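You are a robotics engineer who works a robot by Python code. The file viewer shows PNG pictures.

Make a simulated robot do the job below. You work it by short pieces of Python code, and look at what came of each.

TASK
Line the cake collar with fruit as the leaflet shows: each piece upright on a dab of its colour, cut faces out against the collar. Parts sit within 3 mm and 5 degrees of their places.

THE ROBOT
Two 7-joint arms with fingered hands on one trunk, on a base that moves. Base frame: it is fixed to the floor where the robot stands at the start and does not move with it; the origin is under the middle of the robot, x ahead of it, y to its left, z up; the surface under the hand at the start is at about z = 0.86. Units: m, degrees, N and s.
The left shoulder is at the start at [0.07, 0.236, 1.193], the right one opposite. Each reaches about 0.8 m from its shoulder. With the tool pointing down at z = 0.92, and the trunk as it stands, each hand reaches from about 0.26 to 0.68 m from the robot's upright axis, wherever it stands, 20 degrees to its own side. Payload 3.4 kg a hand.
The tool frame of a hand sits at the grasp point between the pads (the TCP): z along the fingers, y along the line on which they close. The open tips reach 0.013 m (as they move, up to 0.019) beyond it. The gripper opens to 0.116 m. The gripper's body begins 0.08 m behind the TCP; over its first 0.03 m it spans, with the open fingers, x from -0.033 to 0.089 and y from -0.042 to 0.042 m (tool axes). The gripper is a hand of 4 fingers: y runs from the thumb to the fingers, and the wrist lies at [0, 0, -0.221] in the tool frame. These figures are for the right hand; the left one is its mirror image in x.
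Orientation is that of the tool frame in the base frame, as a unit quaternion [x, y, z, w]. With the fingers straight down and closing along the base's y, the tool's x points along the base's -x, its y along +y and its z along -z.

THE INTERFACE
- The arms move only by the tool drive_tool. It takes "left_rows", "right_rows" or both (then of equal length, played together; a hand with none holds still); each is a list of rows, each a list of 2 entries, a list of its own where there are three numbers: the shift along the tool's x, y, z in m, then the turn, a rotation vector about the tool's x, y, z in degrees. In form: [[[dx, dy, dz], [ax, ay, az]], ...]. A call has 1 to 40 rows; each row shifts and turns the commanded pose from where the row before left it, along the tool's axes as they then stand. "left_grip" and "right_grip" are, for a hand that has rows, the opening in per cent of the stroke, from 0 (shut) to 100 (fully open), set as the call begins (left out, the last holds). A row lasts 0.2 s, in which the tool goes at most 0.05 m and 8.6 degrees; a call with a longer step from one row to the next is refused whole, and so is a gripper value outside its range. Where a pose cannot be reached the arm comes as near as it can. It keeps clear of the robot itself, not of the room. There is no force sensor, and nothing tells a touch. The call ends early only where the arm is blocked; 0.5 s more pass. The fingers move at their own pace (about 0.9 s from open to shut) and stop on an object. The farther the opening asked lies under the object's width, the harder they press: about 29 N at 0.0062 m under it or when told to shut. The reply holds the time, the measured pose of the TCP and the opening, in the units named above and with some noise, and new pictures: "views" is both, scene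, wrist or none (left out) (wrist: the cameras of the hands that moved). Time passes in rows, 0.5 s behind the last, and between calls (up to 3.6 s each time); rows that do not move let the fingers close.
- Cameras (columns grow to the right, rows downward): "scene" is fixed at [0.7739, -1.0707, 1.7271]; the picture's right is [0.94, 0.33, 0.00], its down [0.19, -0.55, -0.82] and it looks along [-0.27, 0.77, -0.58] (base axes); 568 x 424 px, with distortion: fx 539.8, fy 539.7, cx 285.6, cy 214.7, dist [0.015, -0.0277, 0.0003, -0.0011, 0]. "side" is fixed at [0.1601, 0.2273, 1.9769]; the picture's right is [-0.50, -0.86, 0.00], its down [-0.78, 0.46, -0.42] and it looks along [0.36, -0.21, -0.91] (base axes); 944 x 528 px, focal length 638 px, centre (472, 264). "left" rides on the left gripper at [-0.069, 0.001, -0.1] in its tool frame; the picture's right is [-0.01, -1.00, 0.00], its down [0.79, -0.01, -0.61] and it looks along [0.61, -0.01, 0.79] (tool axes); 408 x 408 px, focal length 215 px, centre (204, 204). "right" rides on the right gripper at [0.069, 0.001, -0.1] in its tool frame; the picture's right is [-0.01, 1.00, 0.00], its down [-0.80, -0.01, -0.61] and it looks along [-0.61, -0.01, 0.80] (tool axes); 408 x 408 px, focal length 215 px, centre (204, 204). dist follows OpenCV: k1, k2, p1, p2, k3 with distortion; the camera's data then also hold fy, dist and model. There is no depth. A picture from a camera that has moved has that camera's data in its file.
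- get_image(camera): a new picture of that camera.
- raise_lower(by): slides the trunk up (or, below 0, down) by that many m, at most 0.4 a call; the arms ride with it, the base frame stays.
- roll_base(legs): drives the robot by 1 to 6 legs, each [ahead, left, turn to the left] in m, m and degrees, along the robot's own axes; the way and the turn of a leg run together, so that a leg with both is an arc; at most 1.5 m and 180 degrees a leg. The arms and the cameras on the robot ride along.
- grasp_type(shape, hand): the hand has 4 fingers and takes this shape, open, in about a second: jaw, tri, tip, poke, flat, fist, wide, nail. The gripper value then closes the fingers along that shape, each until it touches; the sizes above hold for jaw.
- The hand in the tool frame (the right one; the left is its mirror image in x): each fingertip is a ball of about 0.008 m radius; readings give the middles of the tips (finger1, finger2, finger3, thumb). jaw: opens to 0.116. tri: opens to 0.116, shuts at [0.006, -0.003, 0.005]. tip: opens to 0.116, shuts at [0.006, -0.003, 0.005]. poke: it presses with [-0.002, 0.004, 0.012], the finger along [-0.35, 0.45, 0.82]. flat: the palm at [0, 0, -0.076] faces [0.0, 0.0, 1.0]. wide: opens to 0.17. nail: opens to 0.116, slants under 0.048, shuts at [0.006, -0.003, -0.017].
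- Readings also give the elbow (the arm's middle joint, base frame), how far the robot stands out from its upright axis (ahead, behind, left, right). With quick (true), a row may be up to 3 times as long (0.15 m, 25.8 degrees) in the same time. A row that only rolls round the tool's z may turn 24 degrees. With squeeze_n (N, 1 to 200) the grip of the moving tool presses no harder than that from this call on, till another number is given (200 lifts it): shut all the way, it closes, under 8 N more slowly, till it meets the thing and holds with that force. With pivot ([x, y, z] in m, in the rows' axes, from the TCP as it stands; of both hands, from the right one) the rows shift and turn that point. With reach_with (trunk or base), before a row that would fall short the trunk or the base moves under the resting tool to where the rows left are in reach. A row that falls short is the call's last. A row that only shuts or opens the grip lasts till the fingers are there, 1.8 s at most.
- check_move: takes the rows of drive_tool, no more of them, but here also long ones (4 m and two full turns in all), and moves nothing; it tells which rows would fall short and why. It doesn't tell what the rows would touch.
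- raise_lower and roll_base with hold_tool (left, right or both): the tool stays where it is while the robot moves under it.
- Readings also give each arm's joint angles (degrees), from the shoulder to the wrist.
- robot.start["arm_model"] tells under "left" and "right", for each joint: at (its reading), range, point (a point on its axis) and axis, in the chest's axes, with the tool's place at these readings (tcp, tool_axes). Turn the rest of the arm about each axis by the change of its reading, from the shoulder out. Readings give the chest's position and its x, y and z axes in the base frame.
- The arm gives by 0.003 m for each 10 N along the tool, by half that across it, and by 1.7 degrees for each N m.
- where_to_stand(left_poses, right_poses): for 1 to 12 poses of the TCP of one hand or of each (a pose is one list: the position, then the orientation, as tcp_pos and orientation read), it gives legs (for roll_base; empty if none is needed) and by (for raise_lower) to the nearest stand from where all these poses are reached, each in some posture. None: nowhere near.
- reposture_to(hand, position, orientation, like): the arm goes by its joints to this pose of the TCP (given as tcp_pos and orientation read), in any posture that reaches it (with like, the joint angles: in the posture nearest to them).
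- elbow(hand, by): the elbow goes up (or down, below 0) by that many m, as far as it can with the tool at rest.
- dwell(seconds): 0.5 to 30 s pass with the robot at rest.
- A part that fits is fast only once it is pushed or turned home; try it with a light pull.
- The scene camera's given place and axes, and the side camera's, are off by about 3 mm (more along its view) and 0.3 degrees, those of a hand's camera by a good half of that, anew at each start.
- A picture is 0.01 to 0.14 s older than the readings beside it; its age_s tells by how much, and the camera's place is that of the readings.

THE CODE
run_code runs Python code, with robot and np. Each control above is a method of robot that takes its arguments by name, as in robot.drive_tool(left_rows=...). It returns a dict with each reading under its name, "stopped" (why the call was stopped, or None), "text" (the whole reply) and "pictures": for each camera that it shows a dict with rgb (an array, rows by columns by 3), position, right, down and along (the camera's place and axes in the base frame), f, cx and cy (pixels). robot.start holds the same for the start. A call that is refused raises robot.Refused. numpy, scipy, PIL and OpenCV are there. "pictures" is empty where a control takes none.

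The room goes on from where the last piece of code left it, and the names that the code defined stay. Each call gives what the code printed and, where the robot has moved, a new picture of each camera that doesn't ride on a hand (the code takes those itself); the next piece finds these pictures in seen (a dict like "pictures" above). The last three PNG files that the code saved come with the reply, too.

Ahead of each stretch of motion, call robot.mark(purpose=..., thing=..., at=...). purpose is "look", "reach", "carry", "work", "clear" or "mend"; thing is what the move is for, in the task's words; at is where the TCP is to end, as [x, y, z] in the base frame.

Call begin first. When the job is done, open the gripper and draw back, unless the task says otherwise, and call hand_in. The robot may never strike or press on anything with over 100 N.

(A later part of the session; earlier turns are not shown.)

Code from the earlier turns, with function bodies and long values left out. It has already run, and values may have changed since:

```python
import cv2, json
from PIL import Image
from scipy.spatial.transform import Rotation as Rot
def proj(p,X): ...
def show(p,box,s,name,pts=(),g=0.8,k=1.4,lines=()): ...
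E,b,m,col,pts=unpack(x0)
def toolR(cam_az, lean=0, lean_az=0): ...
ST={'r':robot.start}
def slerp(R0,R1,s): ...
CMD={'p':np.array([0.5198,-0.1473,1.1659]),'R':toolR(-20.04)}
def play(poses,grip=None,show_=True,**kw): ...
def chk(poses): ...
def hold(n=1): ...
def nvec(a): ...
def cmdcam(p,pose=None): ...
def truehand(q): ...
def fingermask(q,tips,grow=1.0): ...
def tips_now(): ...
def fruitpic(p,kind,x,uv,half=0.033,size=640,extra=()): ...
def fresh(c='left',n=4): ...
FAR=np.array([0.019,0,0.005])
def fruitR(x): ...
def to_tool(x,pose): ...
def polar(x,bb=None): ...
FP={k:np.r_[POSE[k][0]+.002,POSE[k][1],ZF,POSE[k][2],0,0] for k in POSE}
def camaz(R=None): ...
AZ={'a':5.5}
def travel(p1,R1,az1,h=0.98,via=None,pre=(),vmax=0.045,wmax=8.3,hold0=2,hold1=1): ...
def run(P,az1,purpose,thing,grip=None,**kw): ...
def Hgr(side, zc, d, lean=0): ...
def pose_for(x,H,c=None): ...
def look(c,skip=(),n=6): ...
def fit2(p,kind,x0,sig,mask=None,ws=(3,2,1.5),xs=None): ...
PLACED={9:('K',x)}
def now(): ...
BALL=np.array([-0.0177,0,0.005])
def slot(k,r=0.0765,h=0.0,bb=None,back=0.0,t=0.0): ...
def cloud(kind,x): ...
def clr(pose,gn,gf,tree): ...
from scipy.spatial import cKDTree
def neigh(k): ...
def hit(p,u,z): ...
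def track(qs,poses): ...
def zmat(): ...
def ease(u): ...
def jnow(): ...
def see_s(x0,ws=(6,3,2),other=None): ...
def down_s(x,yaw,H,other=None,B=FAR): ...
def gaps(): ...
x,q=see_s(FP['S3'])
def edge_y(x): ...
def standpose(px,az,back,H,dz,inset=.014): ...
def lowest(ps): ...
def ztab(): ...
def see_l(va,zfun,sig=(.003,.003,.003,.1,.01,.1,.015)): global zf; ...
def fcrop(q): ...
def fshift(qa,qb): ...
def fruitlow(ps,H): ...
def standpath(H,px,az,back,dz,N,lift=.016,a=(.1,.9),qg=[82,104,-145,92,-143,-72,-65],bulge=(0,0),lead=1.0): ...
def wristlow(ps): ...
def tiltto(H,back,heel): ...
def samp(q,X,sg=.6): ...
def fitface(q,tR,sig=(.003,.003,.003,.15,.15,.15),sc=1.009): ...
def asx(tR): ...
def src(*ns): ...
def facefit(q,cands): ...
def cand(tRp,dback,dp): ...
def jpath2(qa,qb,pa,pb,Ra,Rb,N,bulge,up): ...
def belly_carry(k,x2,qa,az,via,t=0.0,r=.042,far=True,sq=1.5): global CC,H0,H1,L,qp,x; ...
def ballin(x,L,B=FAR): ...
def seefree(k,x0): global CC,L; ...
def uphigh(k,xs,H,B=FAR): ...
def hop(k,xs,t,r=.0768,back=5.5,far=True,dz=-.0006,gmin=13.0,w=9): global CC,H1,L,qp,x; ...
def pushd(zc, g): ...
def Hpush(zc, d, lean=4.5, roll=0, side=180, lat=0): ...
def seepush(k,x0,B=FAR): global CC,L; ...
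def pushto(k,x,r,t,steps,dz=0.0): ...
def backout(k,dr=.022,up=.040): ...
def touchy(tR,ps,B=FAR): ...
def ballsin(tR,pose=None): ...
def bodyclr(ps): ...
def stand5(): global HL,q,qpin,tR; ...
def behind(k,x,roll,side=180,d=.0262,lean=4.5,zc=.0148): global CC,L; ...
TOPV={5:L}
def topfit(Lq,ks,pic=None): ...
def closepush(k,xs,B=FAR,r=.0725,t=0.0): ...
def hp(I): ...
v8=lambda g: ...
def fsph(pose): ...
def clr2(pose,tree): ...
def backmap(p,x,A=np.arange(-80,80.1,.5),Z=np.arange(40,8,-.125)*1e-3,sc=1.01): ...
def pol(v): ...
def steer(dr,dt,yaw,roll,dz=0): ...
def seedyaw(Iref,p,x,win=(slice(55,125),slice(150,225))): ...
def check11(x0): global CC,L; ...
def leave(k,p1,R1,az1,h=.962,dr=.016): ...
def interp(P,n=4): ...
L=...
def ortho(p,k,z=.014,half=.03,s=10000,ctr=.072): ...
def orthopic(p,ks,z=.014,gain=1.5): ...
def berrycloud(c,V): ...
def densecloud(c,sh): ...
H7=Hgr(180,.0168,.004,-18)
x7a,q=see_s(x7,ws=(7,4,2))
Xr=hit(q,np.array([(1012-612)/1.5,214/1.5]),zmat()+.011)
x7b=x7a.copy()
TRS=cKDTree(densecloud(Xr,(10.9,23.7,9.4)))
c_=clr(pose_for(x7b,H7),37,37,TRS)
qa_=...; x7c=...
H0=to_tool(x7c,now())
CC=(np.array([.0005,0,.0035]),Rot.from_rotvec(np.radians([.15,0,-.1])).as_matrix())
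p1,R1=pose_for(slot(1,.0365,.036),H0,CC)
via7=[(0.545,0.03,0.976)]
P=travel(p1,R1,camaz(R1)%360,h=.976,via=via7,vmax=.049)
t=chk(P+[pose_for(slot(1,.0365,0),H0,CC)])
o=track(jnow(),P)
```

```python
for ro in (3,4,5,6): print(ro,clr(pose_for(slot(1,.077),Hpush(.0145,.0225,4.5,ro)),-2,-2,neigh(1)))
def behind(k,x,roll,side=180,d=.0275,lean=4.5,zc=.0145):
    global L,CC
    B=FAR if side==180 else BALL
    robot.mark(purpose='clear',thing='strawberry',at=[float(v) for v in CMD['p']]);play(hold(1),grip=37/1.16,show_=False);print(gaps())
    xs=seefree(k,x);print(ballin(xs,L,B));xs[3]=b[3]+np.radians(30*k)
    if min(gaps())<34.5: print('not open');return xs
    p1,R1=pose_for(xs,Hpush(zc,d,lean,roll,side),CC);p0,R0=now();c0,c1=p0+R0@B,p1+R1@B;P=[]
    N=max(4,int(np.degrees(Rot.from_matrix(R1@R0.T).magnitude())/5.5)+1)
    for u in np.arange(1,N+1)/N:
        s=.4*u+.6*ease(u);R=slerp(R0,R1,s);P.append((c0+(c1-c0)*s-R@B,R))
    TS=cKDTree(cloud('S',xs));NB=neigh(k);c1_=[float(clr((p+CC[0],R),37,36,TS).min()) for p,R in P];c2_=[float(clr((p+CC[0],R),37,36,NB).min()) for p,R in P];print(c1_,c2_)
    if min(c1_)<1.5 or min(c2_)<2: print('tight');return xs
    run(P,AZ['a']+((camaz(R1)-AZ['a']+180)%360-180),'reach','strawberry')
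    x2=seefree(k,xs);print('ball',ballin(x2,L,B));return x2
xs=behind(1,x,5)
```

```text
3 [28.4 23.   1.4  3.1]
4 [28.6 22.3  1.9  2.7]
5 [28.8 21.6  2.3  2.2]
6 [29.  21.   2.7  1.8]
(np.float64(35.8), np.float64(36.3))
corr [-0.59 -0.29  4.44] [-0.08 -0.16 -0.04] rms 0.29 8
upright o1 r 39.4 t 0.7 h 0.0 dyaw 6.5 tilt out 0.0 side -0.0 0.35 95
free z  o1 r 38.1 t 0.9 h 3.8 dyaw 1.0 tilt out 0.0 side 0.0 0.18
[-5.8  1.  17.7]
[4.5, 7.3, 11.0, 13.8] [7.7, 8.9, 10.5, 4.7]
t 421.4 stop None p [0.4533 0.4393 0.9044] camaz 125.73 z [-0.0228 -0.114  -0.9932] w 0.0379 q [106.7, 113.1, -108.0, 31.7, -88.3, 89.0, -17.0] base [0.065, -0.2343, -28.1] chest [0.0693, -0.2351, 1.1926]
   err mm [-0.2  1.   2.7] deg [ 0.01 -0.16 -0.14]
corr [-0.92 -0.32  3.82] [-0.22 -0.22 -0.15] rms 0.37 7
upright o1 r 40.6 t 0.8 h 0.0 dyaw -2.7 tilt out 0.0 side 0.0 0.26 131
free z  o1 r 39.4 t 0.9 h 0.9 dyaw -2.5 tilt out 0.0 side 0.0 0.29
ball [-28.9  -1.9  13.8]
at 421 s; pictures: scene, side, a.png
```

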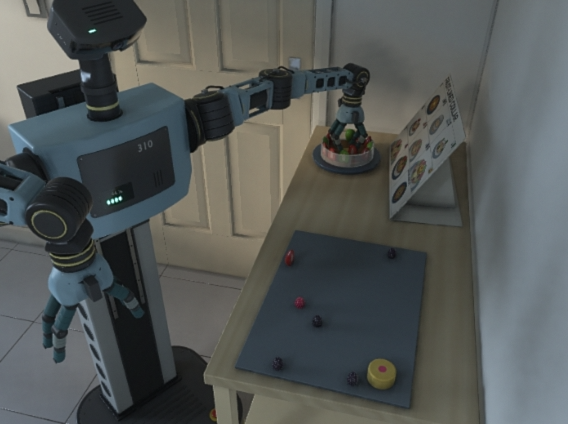

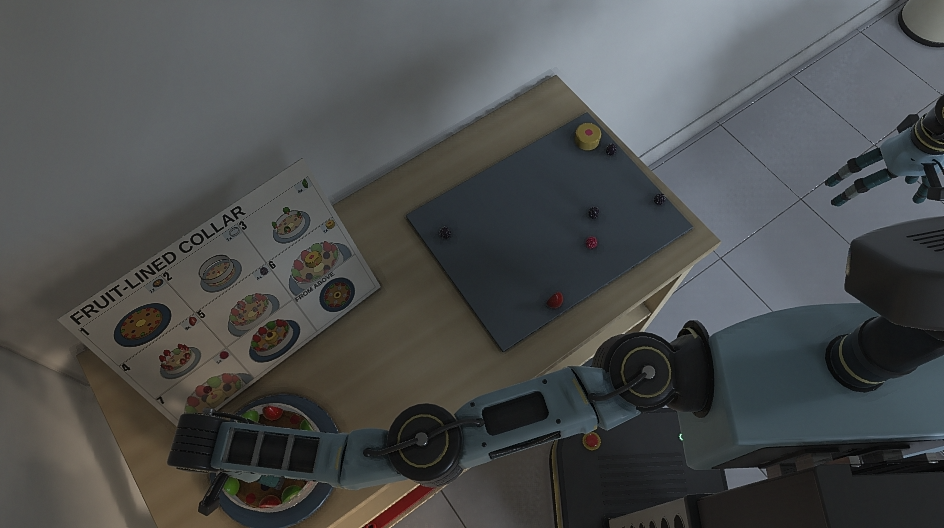

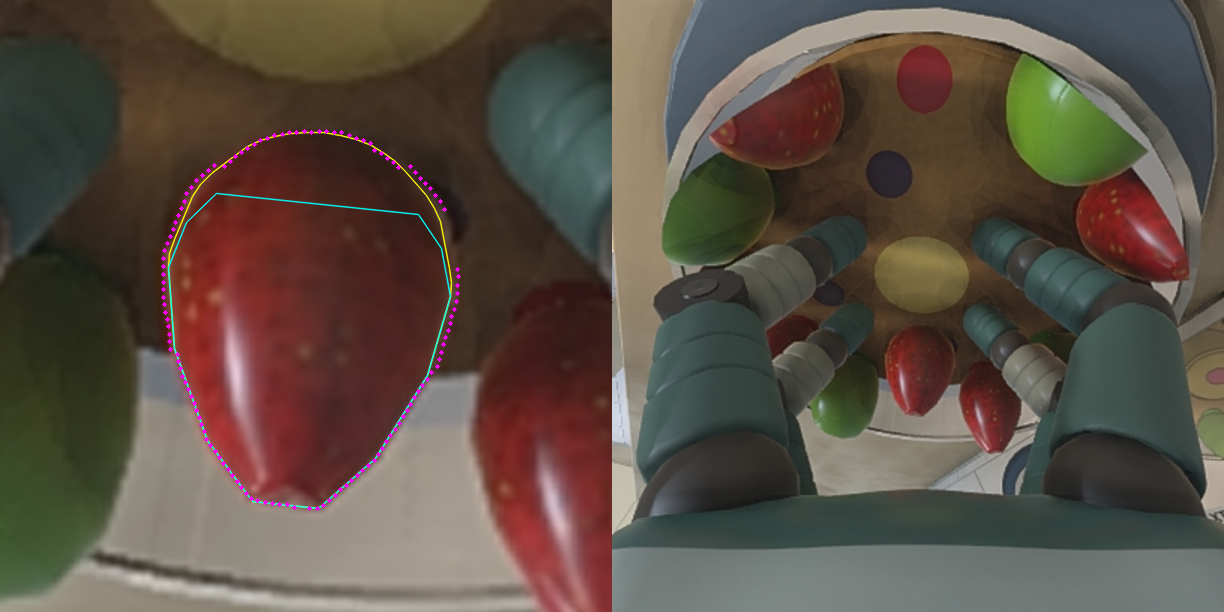

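```python
L,CC=look(CC,('o1',),n=16);TOPV[7]=L;k=1;a=b[3]+np.radians(30*k);n_=nvec(a);t_=np.array([-n_[1],n_[0],0])
xr=xs.copy();xr[3]=a;I0=backmap(L,xr)
Image.fromarray(np.vstack([orthopic(L,(8,6,9)),np.hstack([orthopic(TOPV[5],(6,5,4))])])).save('b.png')
robot.mark(purpose='reach',thing='strawberry',at=[float(v) for v in CMD['p']]);play(hold(1),grip=1/1.16,squeeze_n=8)
L,CC=look(CC,('o1',),n=10);th=truehand(L);T=np.array(tips_now())[:,:3];print(T*1000);print('balls',pol(th[0]+th[1]@T[2]),pol(th[0]+th[1]@T[1]))
xs1=seepush(1,xr)
```

```text
corr [-0.96 -0.34  3.81] [-0.29 -0.24 -0.2 ] rms 0.35 7
t 424.3 stop None p [0.4548 0.4385 0.9035] camaz 125.67 z [-0.0237 -0.1114 -0.9935] w 0.0 q [106.7, 113.1, -108.1, 31.7, -88.3, 88.9, -17.0] base [0.065, -0.2343, -28.1] chest [0.0695, -0.2345, 1.1926]
   err mm [1.3 0.2 1.8] deg [ 0.16 -0.11 -0.2 ]
corr [-0.86 -0.03  3.17] [-0.26 -0.33 -0.26] rms 0.45 3
[[-19.5   9.4   4.3]
 [ 19.5   8.9   5.4]
 [ 19.4  -4.7   4.8]
 [-17.6  -5.3   4.3]]
balls [11.9  5.2 13.1] [12.  -8.4 13.7]
corr [-0.89 -0.06  3.13] [-0.23 -0.41 -0.27] rms 0.45 3
upright o1 r 41.4 t 0.5 h 0.0 dyaw -2.2 tilt out -0.0 side 0.0 0.1 70 ball [-29.9  -1.2  13.2] (np.float64(-1.3), np.float64(-2.4))
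free    o1 r 42.0 t 0.3 h 0.1 dyaw -4.0 tilt out -1.2 side 0.4 0.11 69 ball [-30.2  -2.   13.8]
at 424 s; pictures: scene, side, b.png, a.png
```

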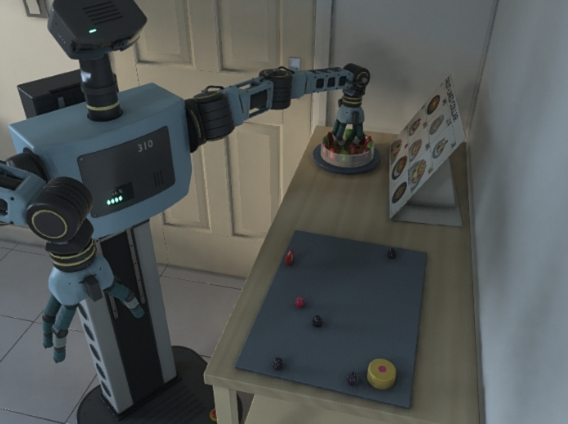

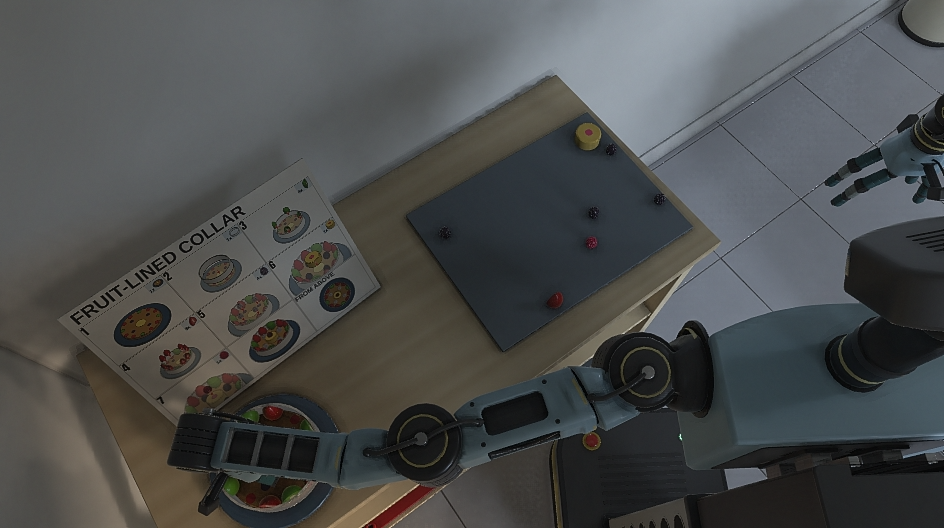

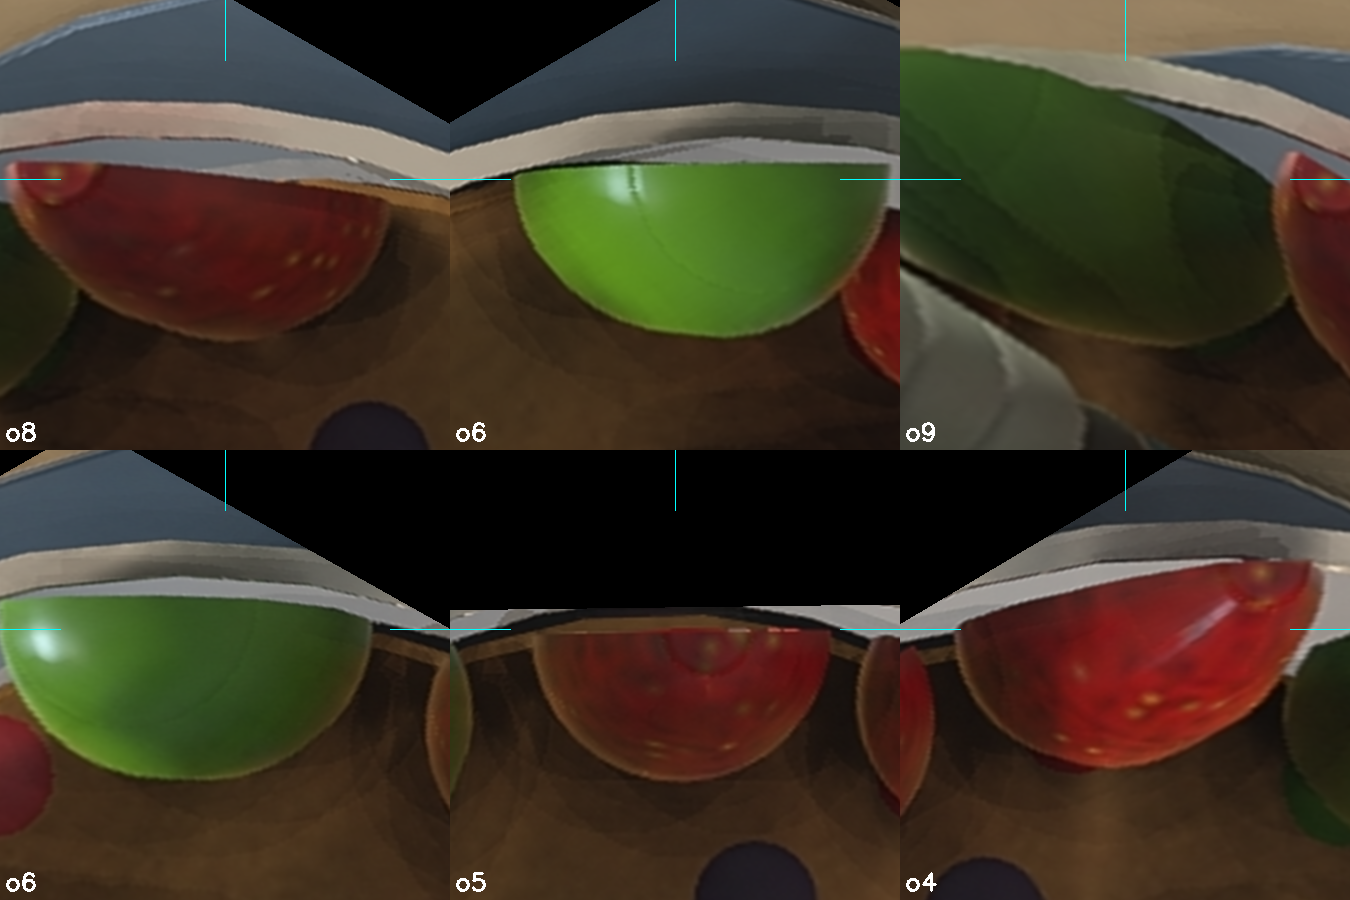

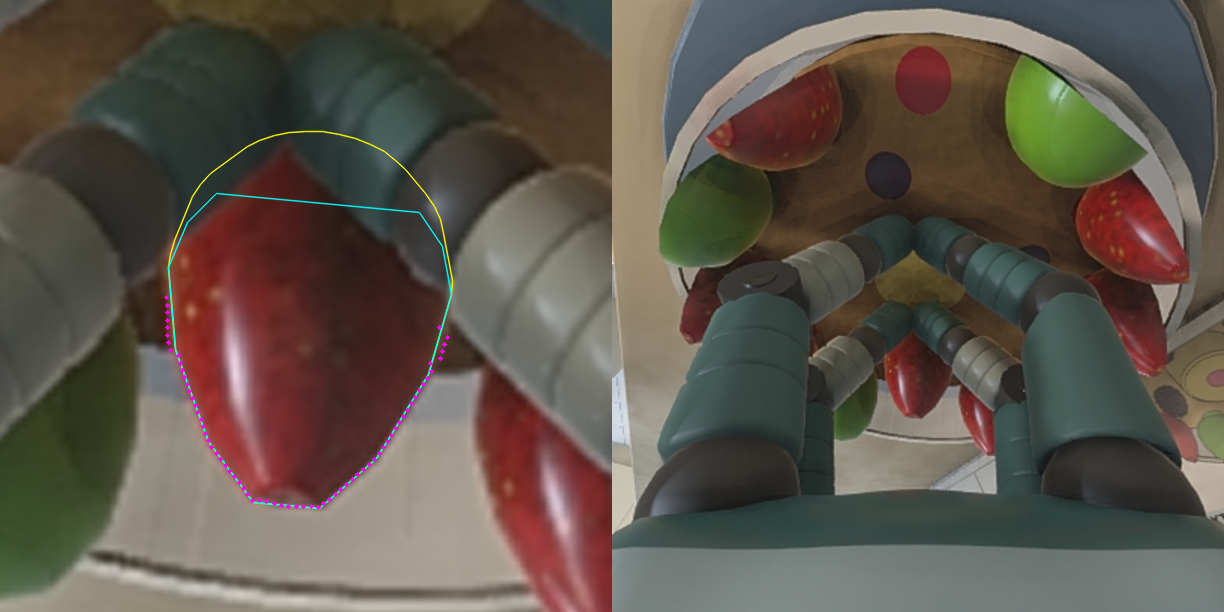

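```python
def ballspol():
    th=truehand(L);T=np.array(tips_now())[:,:3];return pol(th[0]+th[1]@T[JB[0]]),pol(th[0]+th[1]@T[JB[1]])
JB=(2,1)
def checkpush(k,x0,win=(slice(55,150),slice(90,240))):
    global L,CC
    L,CC=look(CC,('o%d'%k,),n=20);m=fingermask(L,tips_now(),1)
    xa,rms,uv=fit2(L,'S',x0,(.003,.003,.0001,.04,.001,.001),m,ws=(5,2.5,1.5));print('upright',polar(xa),round(rms,2),len(uv),'balls',*ballspol())
    xz=xa.copy();xz[3]=a;im=seedyaw(I0,L,xz,win)
    Image.fromarray(np.vstack([np.hstack([fruitpic(L,'S',xa,uv,size=642),show(L,(0,0,408,408),642/408,None)[:642,:642]]),cv2.resize(im,(1284,512))])).save('a.png');return xa
p0,R0=now();pa=p0+n_*.0042+t_*.0022+[0,0,.0004]
run([(p0+n_*.002+t_*.0018+[0,0,.0003],R0),(pa,R0)]+[(pa+n_*s-t_*.0003*s/.015,R0) for s in (.002,.006,.011,.015)],AZ['a'],'work','strawberry')
xs2=checkpush(1,slot(1,.0552,0,t=.0003))
```

```text
t 425.9 stop None p [0.4671 0.4254 0.9031] camaz 125.71 z [-0.0245 -0.1086 -0.9938] w 0.0 q [105.0, 115.4, -106.7, 39.6, -88.4, 88.6, -11.5] base [0.065, -0.2343, -28.1] chest [0.0695, -0.2346, 1.1926]
   err mm [1.  1.6 1. ] deg [ 0.32 -0.06 -0.15]
corr [-1.33  0.39  3.37] [-0.23 -0.3  -0.18] rms 0.30 5
upright o1 r 56.1 t -0.2 h 0.0 dyaw -0.3 tilt out -0.0 side -0.0 0.11 60 balls [31.   6.4 13.2] [29.6 -5.2 14.7]
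seed shift: dyaw -1.0  dz 0.38  ncc 0.87
at 426 s; pictures: scene, side, a.png
```

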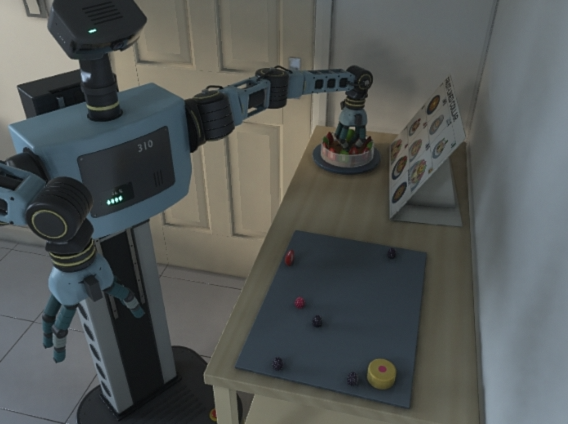

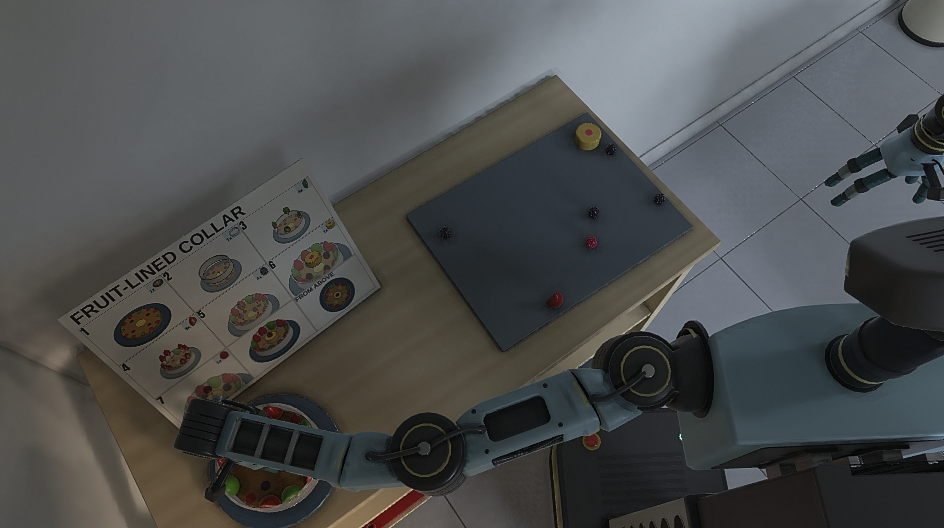

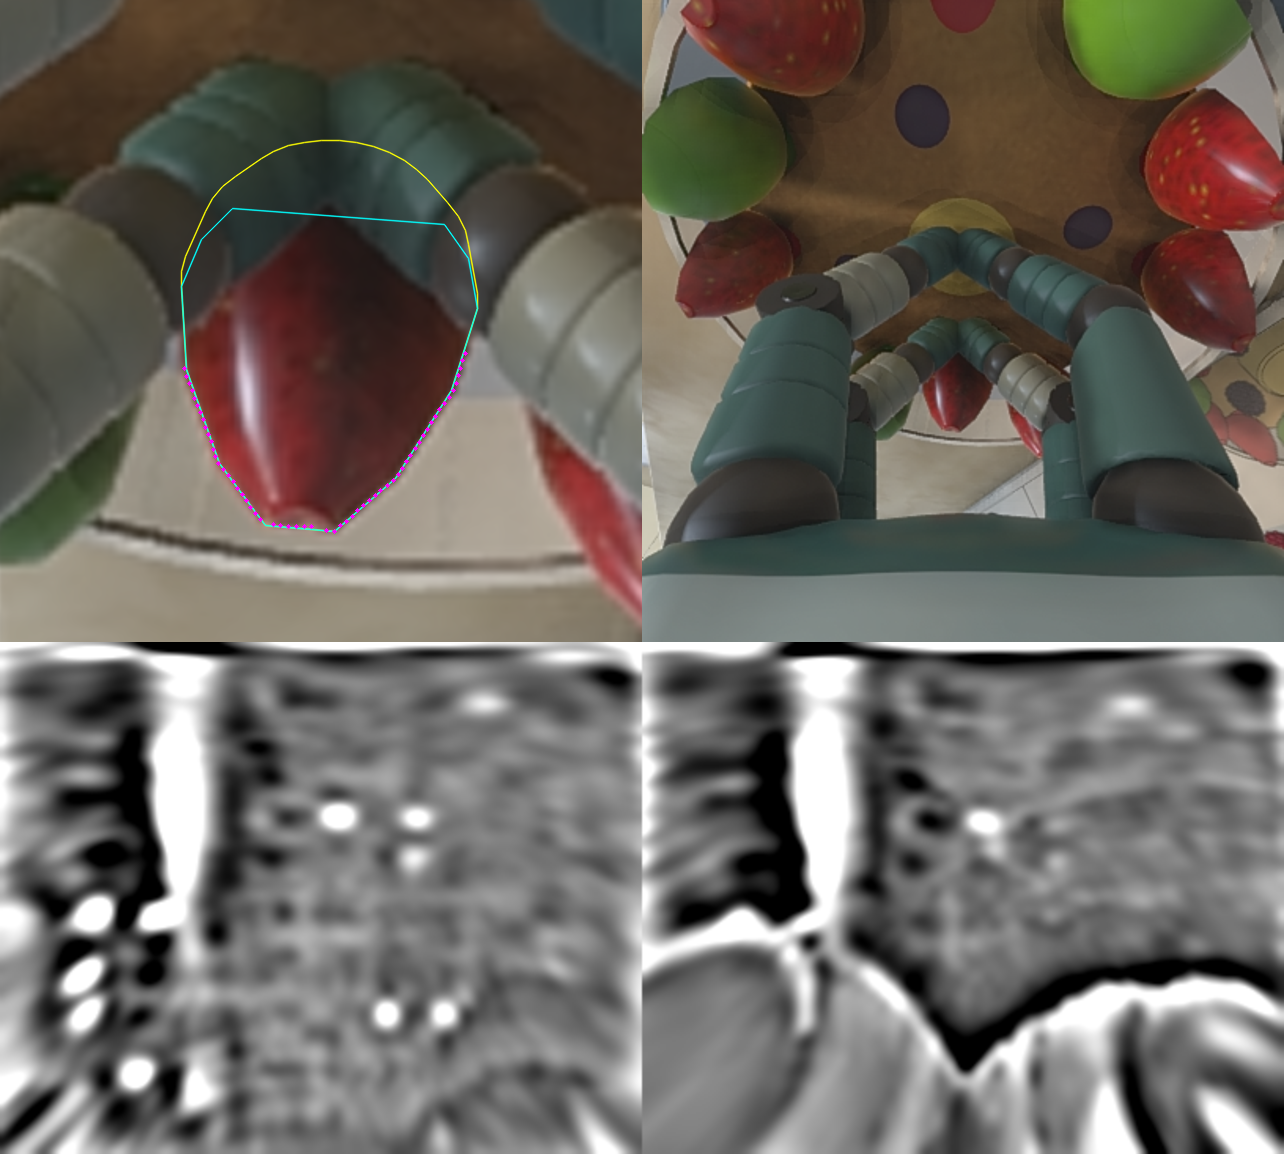

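```python
def pushto(k,x,r,t,steps,dz=0.0,**kw):
    d=np.r_[b[:3]]+r*n_+t*t_-x[:3];d[2]=dz;p0,R0=now();print('push',(d*1000).round(1))
    run([(p0+d*s,R0) for s in steps],AZ['a'],'work','strawberry',**kw);x0=x.copy();x0[:2]+=d[:2];return x0
x0=pushto(1,xs2,.0735,.0001,(.17,.48,.8,1),squeeze_n=1.5)
xs3=checkpush(1,x0);print(clr2((truehand(L)[0]+n_*.005,truehand(L)[1]),neigh(1)))
```

```text
push [ 10.3 -14.    0. ]
t 427.2 stop None p [0.4768 0.4116 0.9026] camaz 125.82 z [-0.0244 -0.1087 -0.9938] w 0.0 q [103.9, 117.0, -106.0, 45.7, -88.3, 88.4, -7.0] base [0.065, -0.2343, -28.1] chest [0.0695, -0.2346, 1.1926]
   err mm [0.4 1.8 0.5] deg [ 0.31 -0.06 -0.05]
corr [-1.31  0.06  3.33] [-0.17 -0.28 -0.21] rms 0.33 8
upright o1 r 73.1 t -0.1 h 0.0 dyaw -0.3 tilt out -0.0 side -0.0 0.19 63 balls [47.1  7.  12.8] [47.3 -5.1 14.6]
seed shift: dyaw 0.5  dz 0.12  ncc 0.79
[30.8 21.2  4.2  2.8]
at 427 s; pictures: scene, side, a.png
```

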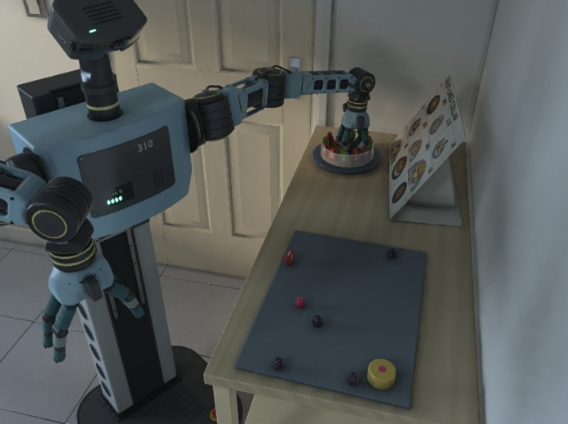

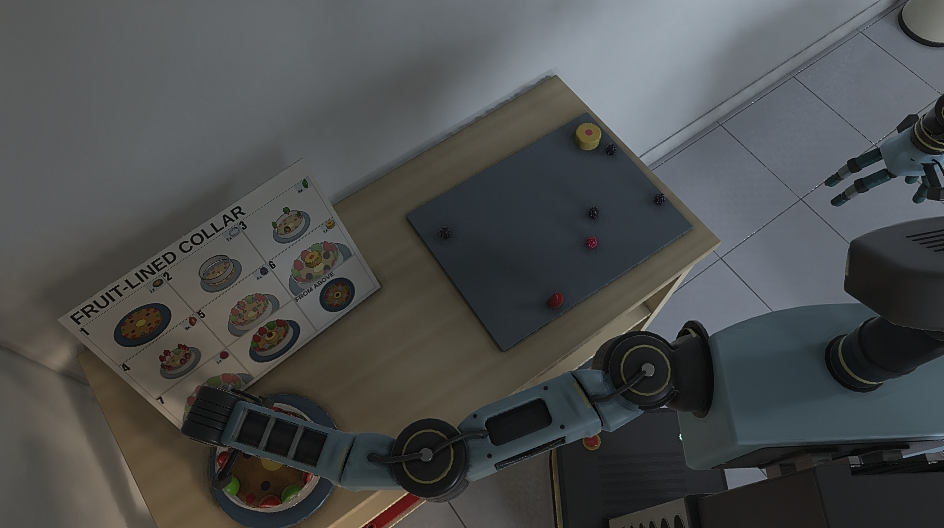

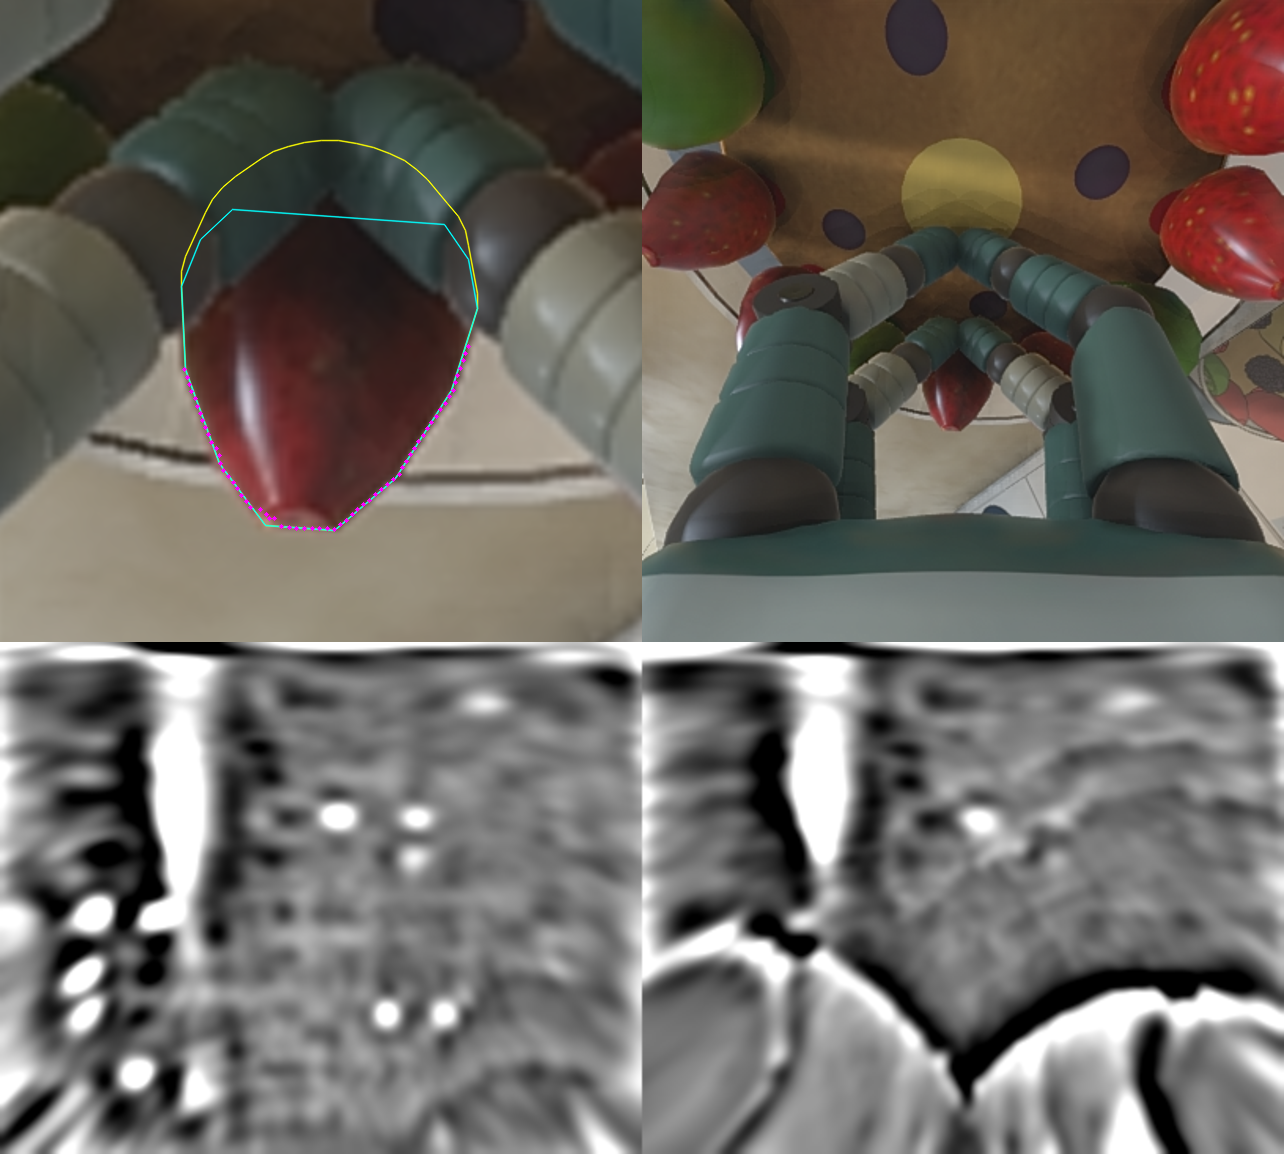

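```python
x0=pushto(1,xs3,.0791,.0001,(.45,.82,1))
xs4=checkpush(1,x0)
```

```text
push [ 3.6 -4.7  0. ]
t 428.2 stop None p [0.4801 0.406  0.9035] camaz 125.68 z [-0.0246 -0.1132 -0.9933] w 0.0 q [103.7, 117.3, -105.8, 47.4, -88.2, 88.3, -5.7] base [0.065, -0.2343, -28.1] chest [0.0695, -0.2346, 1.1926]
   err mm [0.1 0.9 1.4] deg [ 0.05 -0.06 -0.2 ]
corr [-1.48  0.27  3.43] [-0.14 -0.19 -0.23] rms 0.32 9
upright o1 r 78.7 t 0.1 h 0.0 dyaw -0.6 tilt out -0.0 side -0.0 0.11 63 balls [52.7  7.2 12.9] [53.2 -6.3 15.2]
seed shift: dyaw 1.0  dz 0.12  ncc 0.73
at 428 s; pictures: scene, side, a.png
```

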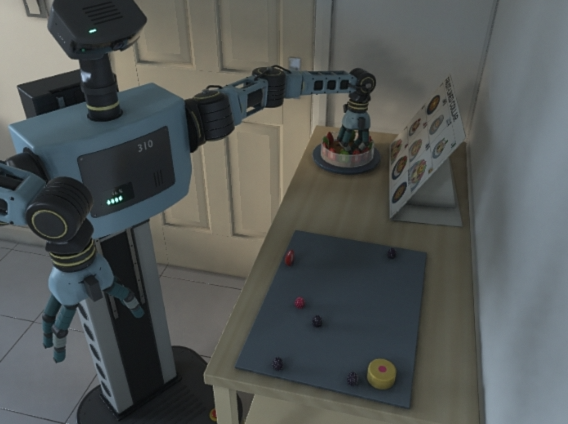

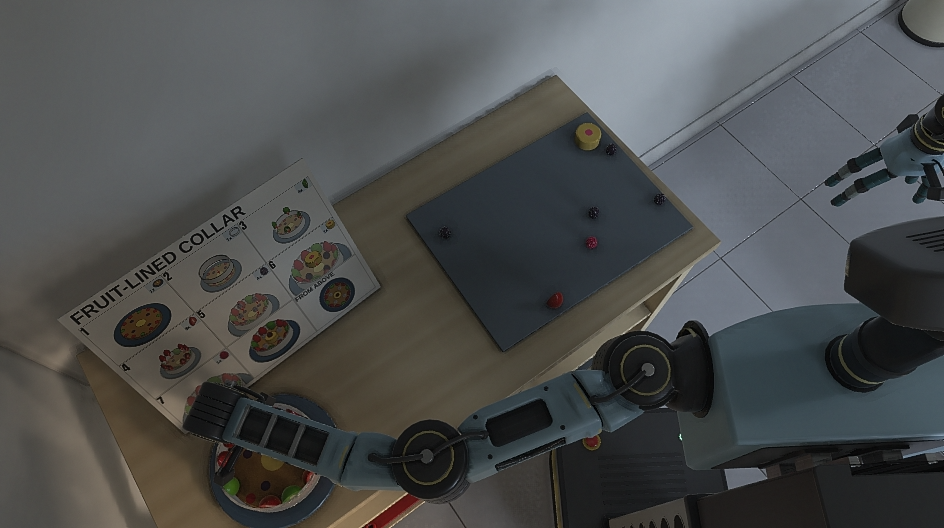

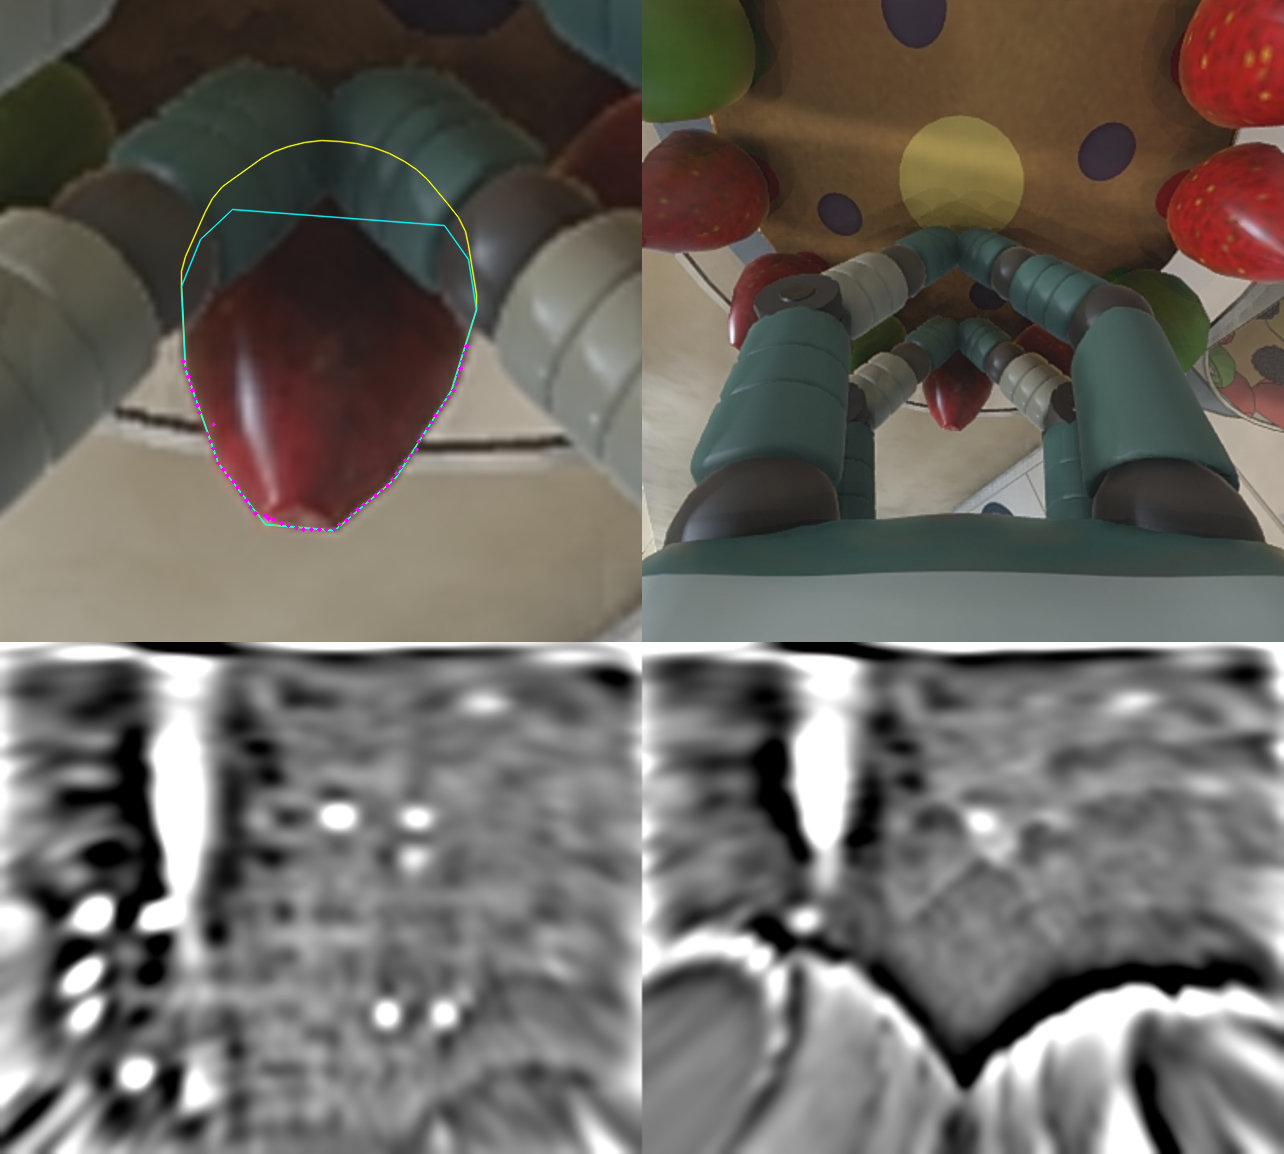

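```python
x_=xs4.copy();x_[:3]-=n_*.0020;x_[3]=a;PLACED[1]=('S',x_)
x6=FP['S6'].copy();x6[2]=.8683
for lean in (0,-6,-12):
    H6=Hgr(0,.0168,.004,lean);ps=pose_for(x6,H6);o=track([88,90,-95,130,-92,88,-10],[ps,(ps[0]+[0,0,.07],ps[1])])
    print(lean,ps[0].round(3),camaz(ps[1]),o[0][0].round(0),o[1][0].round(0),o[1][1],[ (r,float(clr(pose_for(slot(7,r,0),H6),37,37,neigh(7)).min())) for r in (.042,.038)],track([90,125,-96,73,-110,91,12],[pose_for(slot(7,.04,0),H6,CC)])[0][0].round(0))
for ro in (1,2,3,4):
    ps=pose_for(slot(7,.077),Hpush(.0145,.0225,4.5,ro,0));print(ro,clr(ps,-2,-2,neigh(7)),track([90,125,-96,73,-110,91,12],[ps])[0][0].round(0))
ps=pose_for(slot(7,.04),Hpush(.0145,.0275,4.5,3,0));print(track([90,125,-96,73,-110,91,12],[ps])[0])
```

```text
0 [ 0.44  -0.126  0.89 ] -1.9672026475934246 [  83.   86. -102.  142. -103.   80.   -7.] [ 94.  87. -96. 142. -87.  91.  -9.] 19.420052976099047 [(0.042, 5.9), (0.038, 7.2)] [ 106.  123. -100.   49.  -98.   87.   -9.]
-6 [ 0.44  -0.126  0.892] -1.9672026475934246 [  82.   87. -101.  141.  -99.   80.  -10.] [ 91.  89. -93. 142. -84.  91. -11.] 5.4415835834448085 [(0.042, 4.7), (0.038, 7.0)] [109. 120. -99.  41. -96.  89. -15.]
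-12 [ 0.441 -0.126  0.894] -1.9672026475934246 [  82.   86. -100.  136.  -91.   81.  -14.] [ 90.  88. -92. 139. -80.  91. -13.] 0.005522550572539926 [(0.042, 3.2), (0.038, 6.7)] [114. 115. -97.  27. -96.  92. -24.]
1 [ 3.1  1.8 22.7 27.8] [ 104.  124. -101.   51. -101.   84.   -8.]
2 [ 2.7  2.2 22.  28.5] [ 103.  125. -100.   53. -101.   83.   -7.]
3 [ 2.3  2.7 21.3 29.1] [ 103.  126. -100.   55. -101.   83.   -7.]
4 [ 1.8  3.1 20.6 29.8] [ 103.  127. -100.   56. -101.   82.   -6.]
(array([ 102.1819,  127.7812, -100.9253,   65.1359, -100.974 ,   82.8912,    2.3437]), np.float64(0.010540083758714494))
at 428 s; pictures: none, as the robot has not moved
```

```python
P=leave(1,(.508,.312,.958),toolR(104),104)
ALL=cKDTree(np.concatenate([cloud(*PLACED[j]) for j in PLACED]))
cl=[float(clr2((p+CC[0],R),ALL).min()) for p,R in interp(P)];print(cl)
def look2(n=12):
    global CC
    try:
        L,c2=look(CC,(),n=n);return L
    except Exception as e:
        print('no dabs');return cmdcam(fresh('left',n),(ST['p']+[-.0015,-.0008,.0026],ST['R']))
if min(cl[4:])>2.5:
    run(P,104,'clear','strawberry')
    Lq=look2();TOPV[1]=Lq
    Image.fromarray(show(Lq,(54,0,354,200),4,None)).save('a.png');Image.fromarray(orthopic(Lq,(2,1,0))).save('b.png')
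```

```text
[1.5, 2.4, 3.4, 4.4, 7.1, 9.8, 12.5, 14.9, 17.2, 19.6, 22.4, 25.8, 26.8, 27.8, 28.7, 29.7, 29.1, 29.1, 29.6, 30.0, 25.5, 23.3, 23.7, 26.2, 26.7, 23.8, 23.3, 25.2, 27.5, 30.4, 33.6, 37.2, 37.6, 38.1, 38.7, 39.3]
t 430.6 stop None p [0.5072 0.3114 0.9581] camaz 104.06 z [ 0. -0. -1.] w 0.0 q [96.0, 128.9, -92.9, 87.5, -93.9, 91.6, 0.6] base [0.065, -0.2343, -28.1] chest [0.07, -0.2346, 1.1918]
   err mm [-0.8 -0.6  0.1] deg [0.   0.   0.06]
corr [-2.08 -0.74  4.16] [-0.14 -0.18 -0.23] rms 0.37 1
at 431 s; pictures: scene, side, a.png, b.png
```

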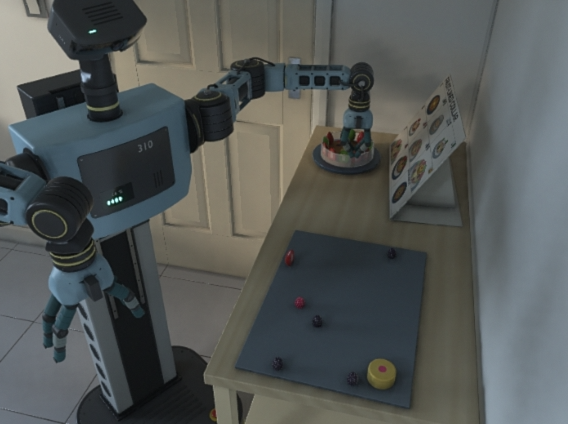

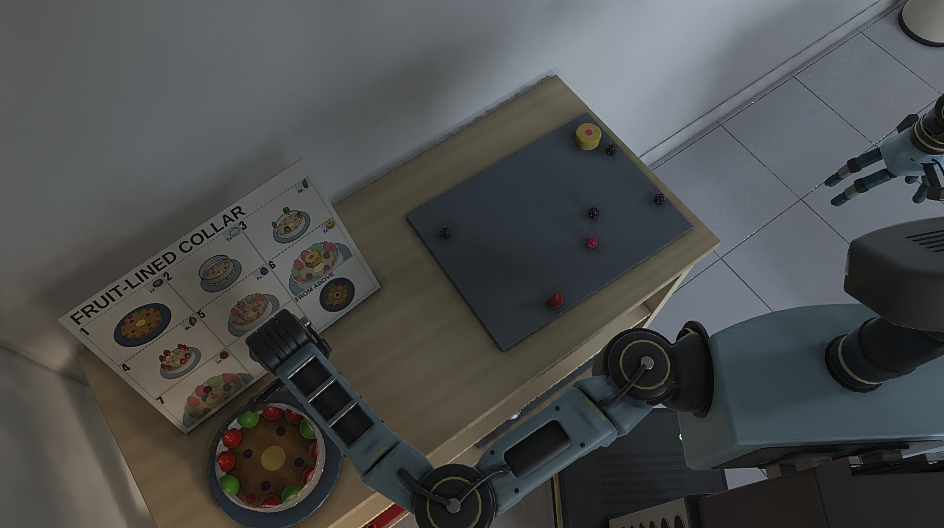

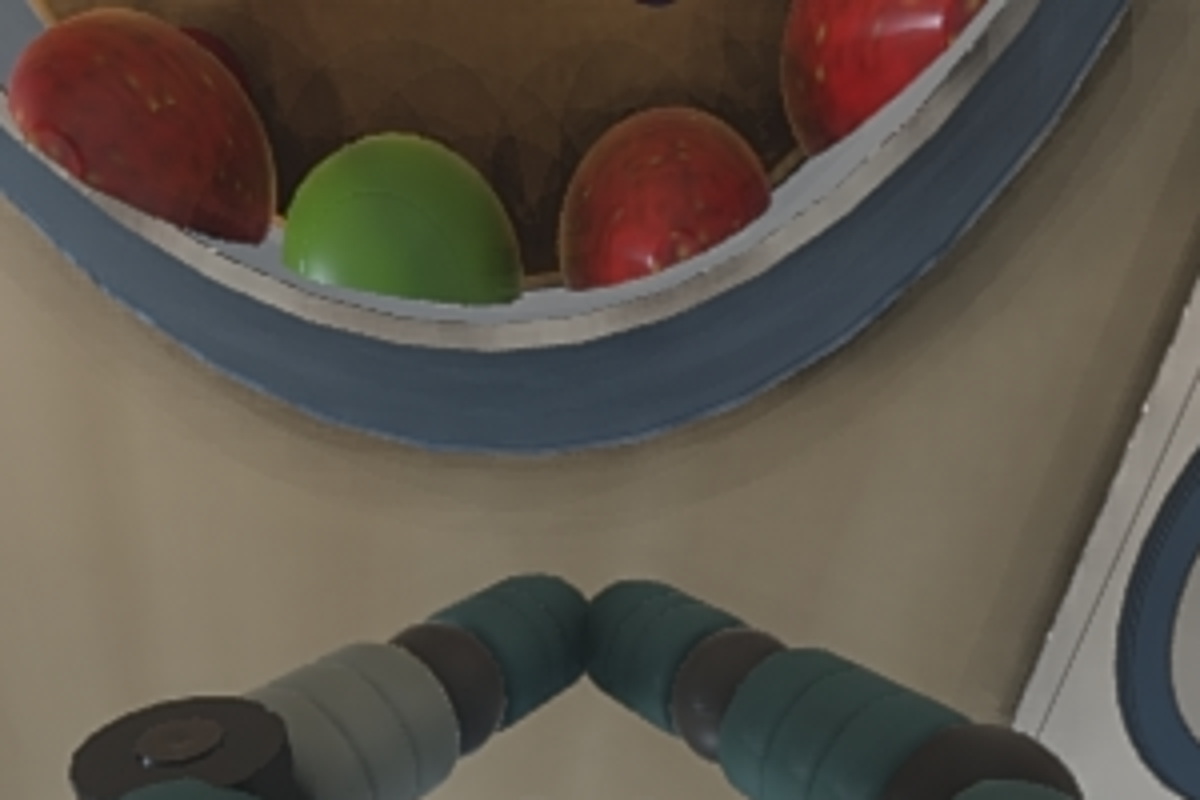

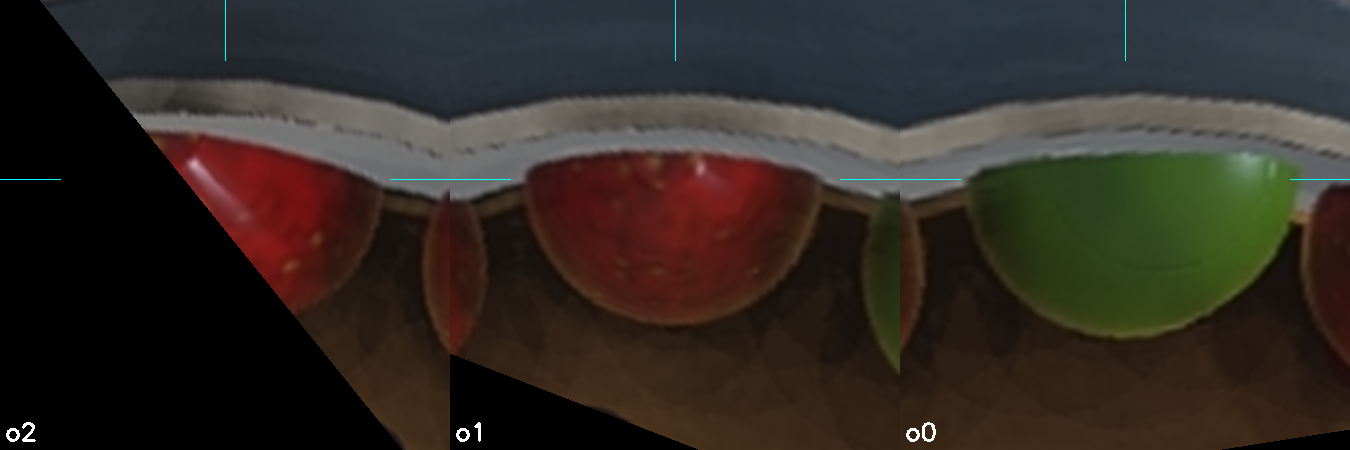

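```python
H6=Hgr(0,.0168,.004,-9)
p1,R1=pose_for(x6+[.004,0,.030,0,0,0],H6)
for via in ([(.53,.0,.955)],[(.55,.0,.95)],[(.56,-.03,.945)],[(.56,-.07,.94)]):
    P=travel(p1,R1,camaz(R1),h=.945,via=via,hold0=0,hold1=1,vmax=.049);t=chk(P+[pose_for(x6,H6)]);o=track(jnow(),P);print(via,len(P),t[:80],max(a_[0][3] for a_ in o).round(),max(a_[0][1] for a_ in o).round())
    if 'every row' in t and max(a_[0][3] for a_ in o)<141.5: break
T6=cKDTree(cloud('S',x6));c_=min(clr(ps,38,38,T6).min() for ps in interp(P));print(c_)
if 'every row' in t and c_>5:
    run(P,camaz(R1),'reach','strawberry',grip=38.5,squeeze_n=2)
    x6a,q=see_s(x6,ws=(7,4,2));tRs,bk,r_=facefit(q,[(x6a[:3],fruitR(x6a))])
```

```text
[(0.53, 0.0, 0.955)] 16 every row is in reach 140.0 130.0
14.7
t 434.2 stop None p [ 0.4452 -0.1263  0.9217] camaz -1.95 z [-0.1574  0.0067 -0.9875] w 0.0375 q [88.7, 88.4, -100.4, 140.3, -90.3, 84.6, -12.5] base [0.065, -0.2343, -28.1] chest [0.0696, -0.236, 1.1912]
   err mm [ 0.6 -0.2 -1.1] deg [0.08 0.06 0.01]
colour [ 460.2 -126.   869.4] yaw 357.0 tilt [0. 0.] 0.51 83 | grad [ 460.1 -126.   869.4] yaw 357.5 tilt [0. 0.] 0.43 109 | free z [ 459.6 -125.9  868.3] yaw 357.9 tilt [0. 0.]
face [ 460.4 -126.   869.5] az -1.1 back 0.6 side 0.7 res 0.13 low 1.0
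at 434 s; pictures: scene, side, a.png
```

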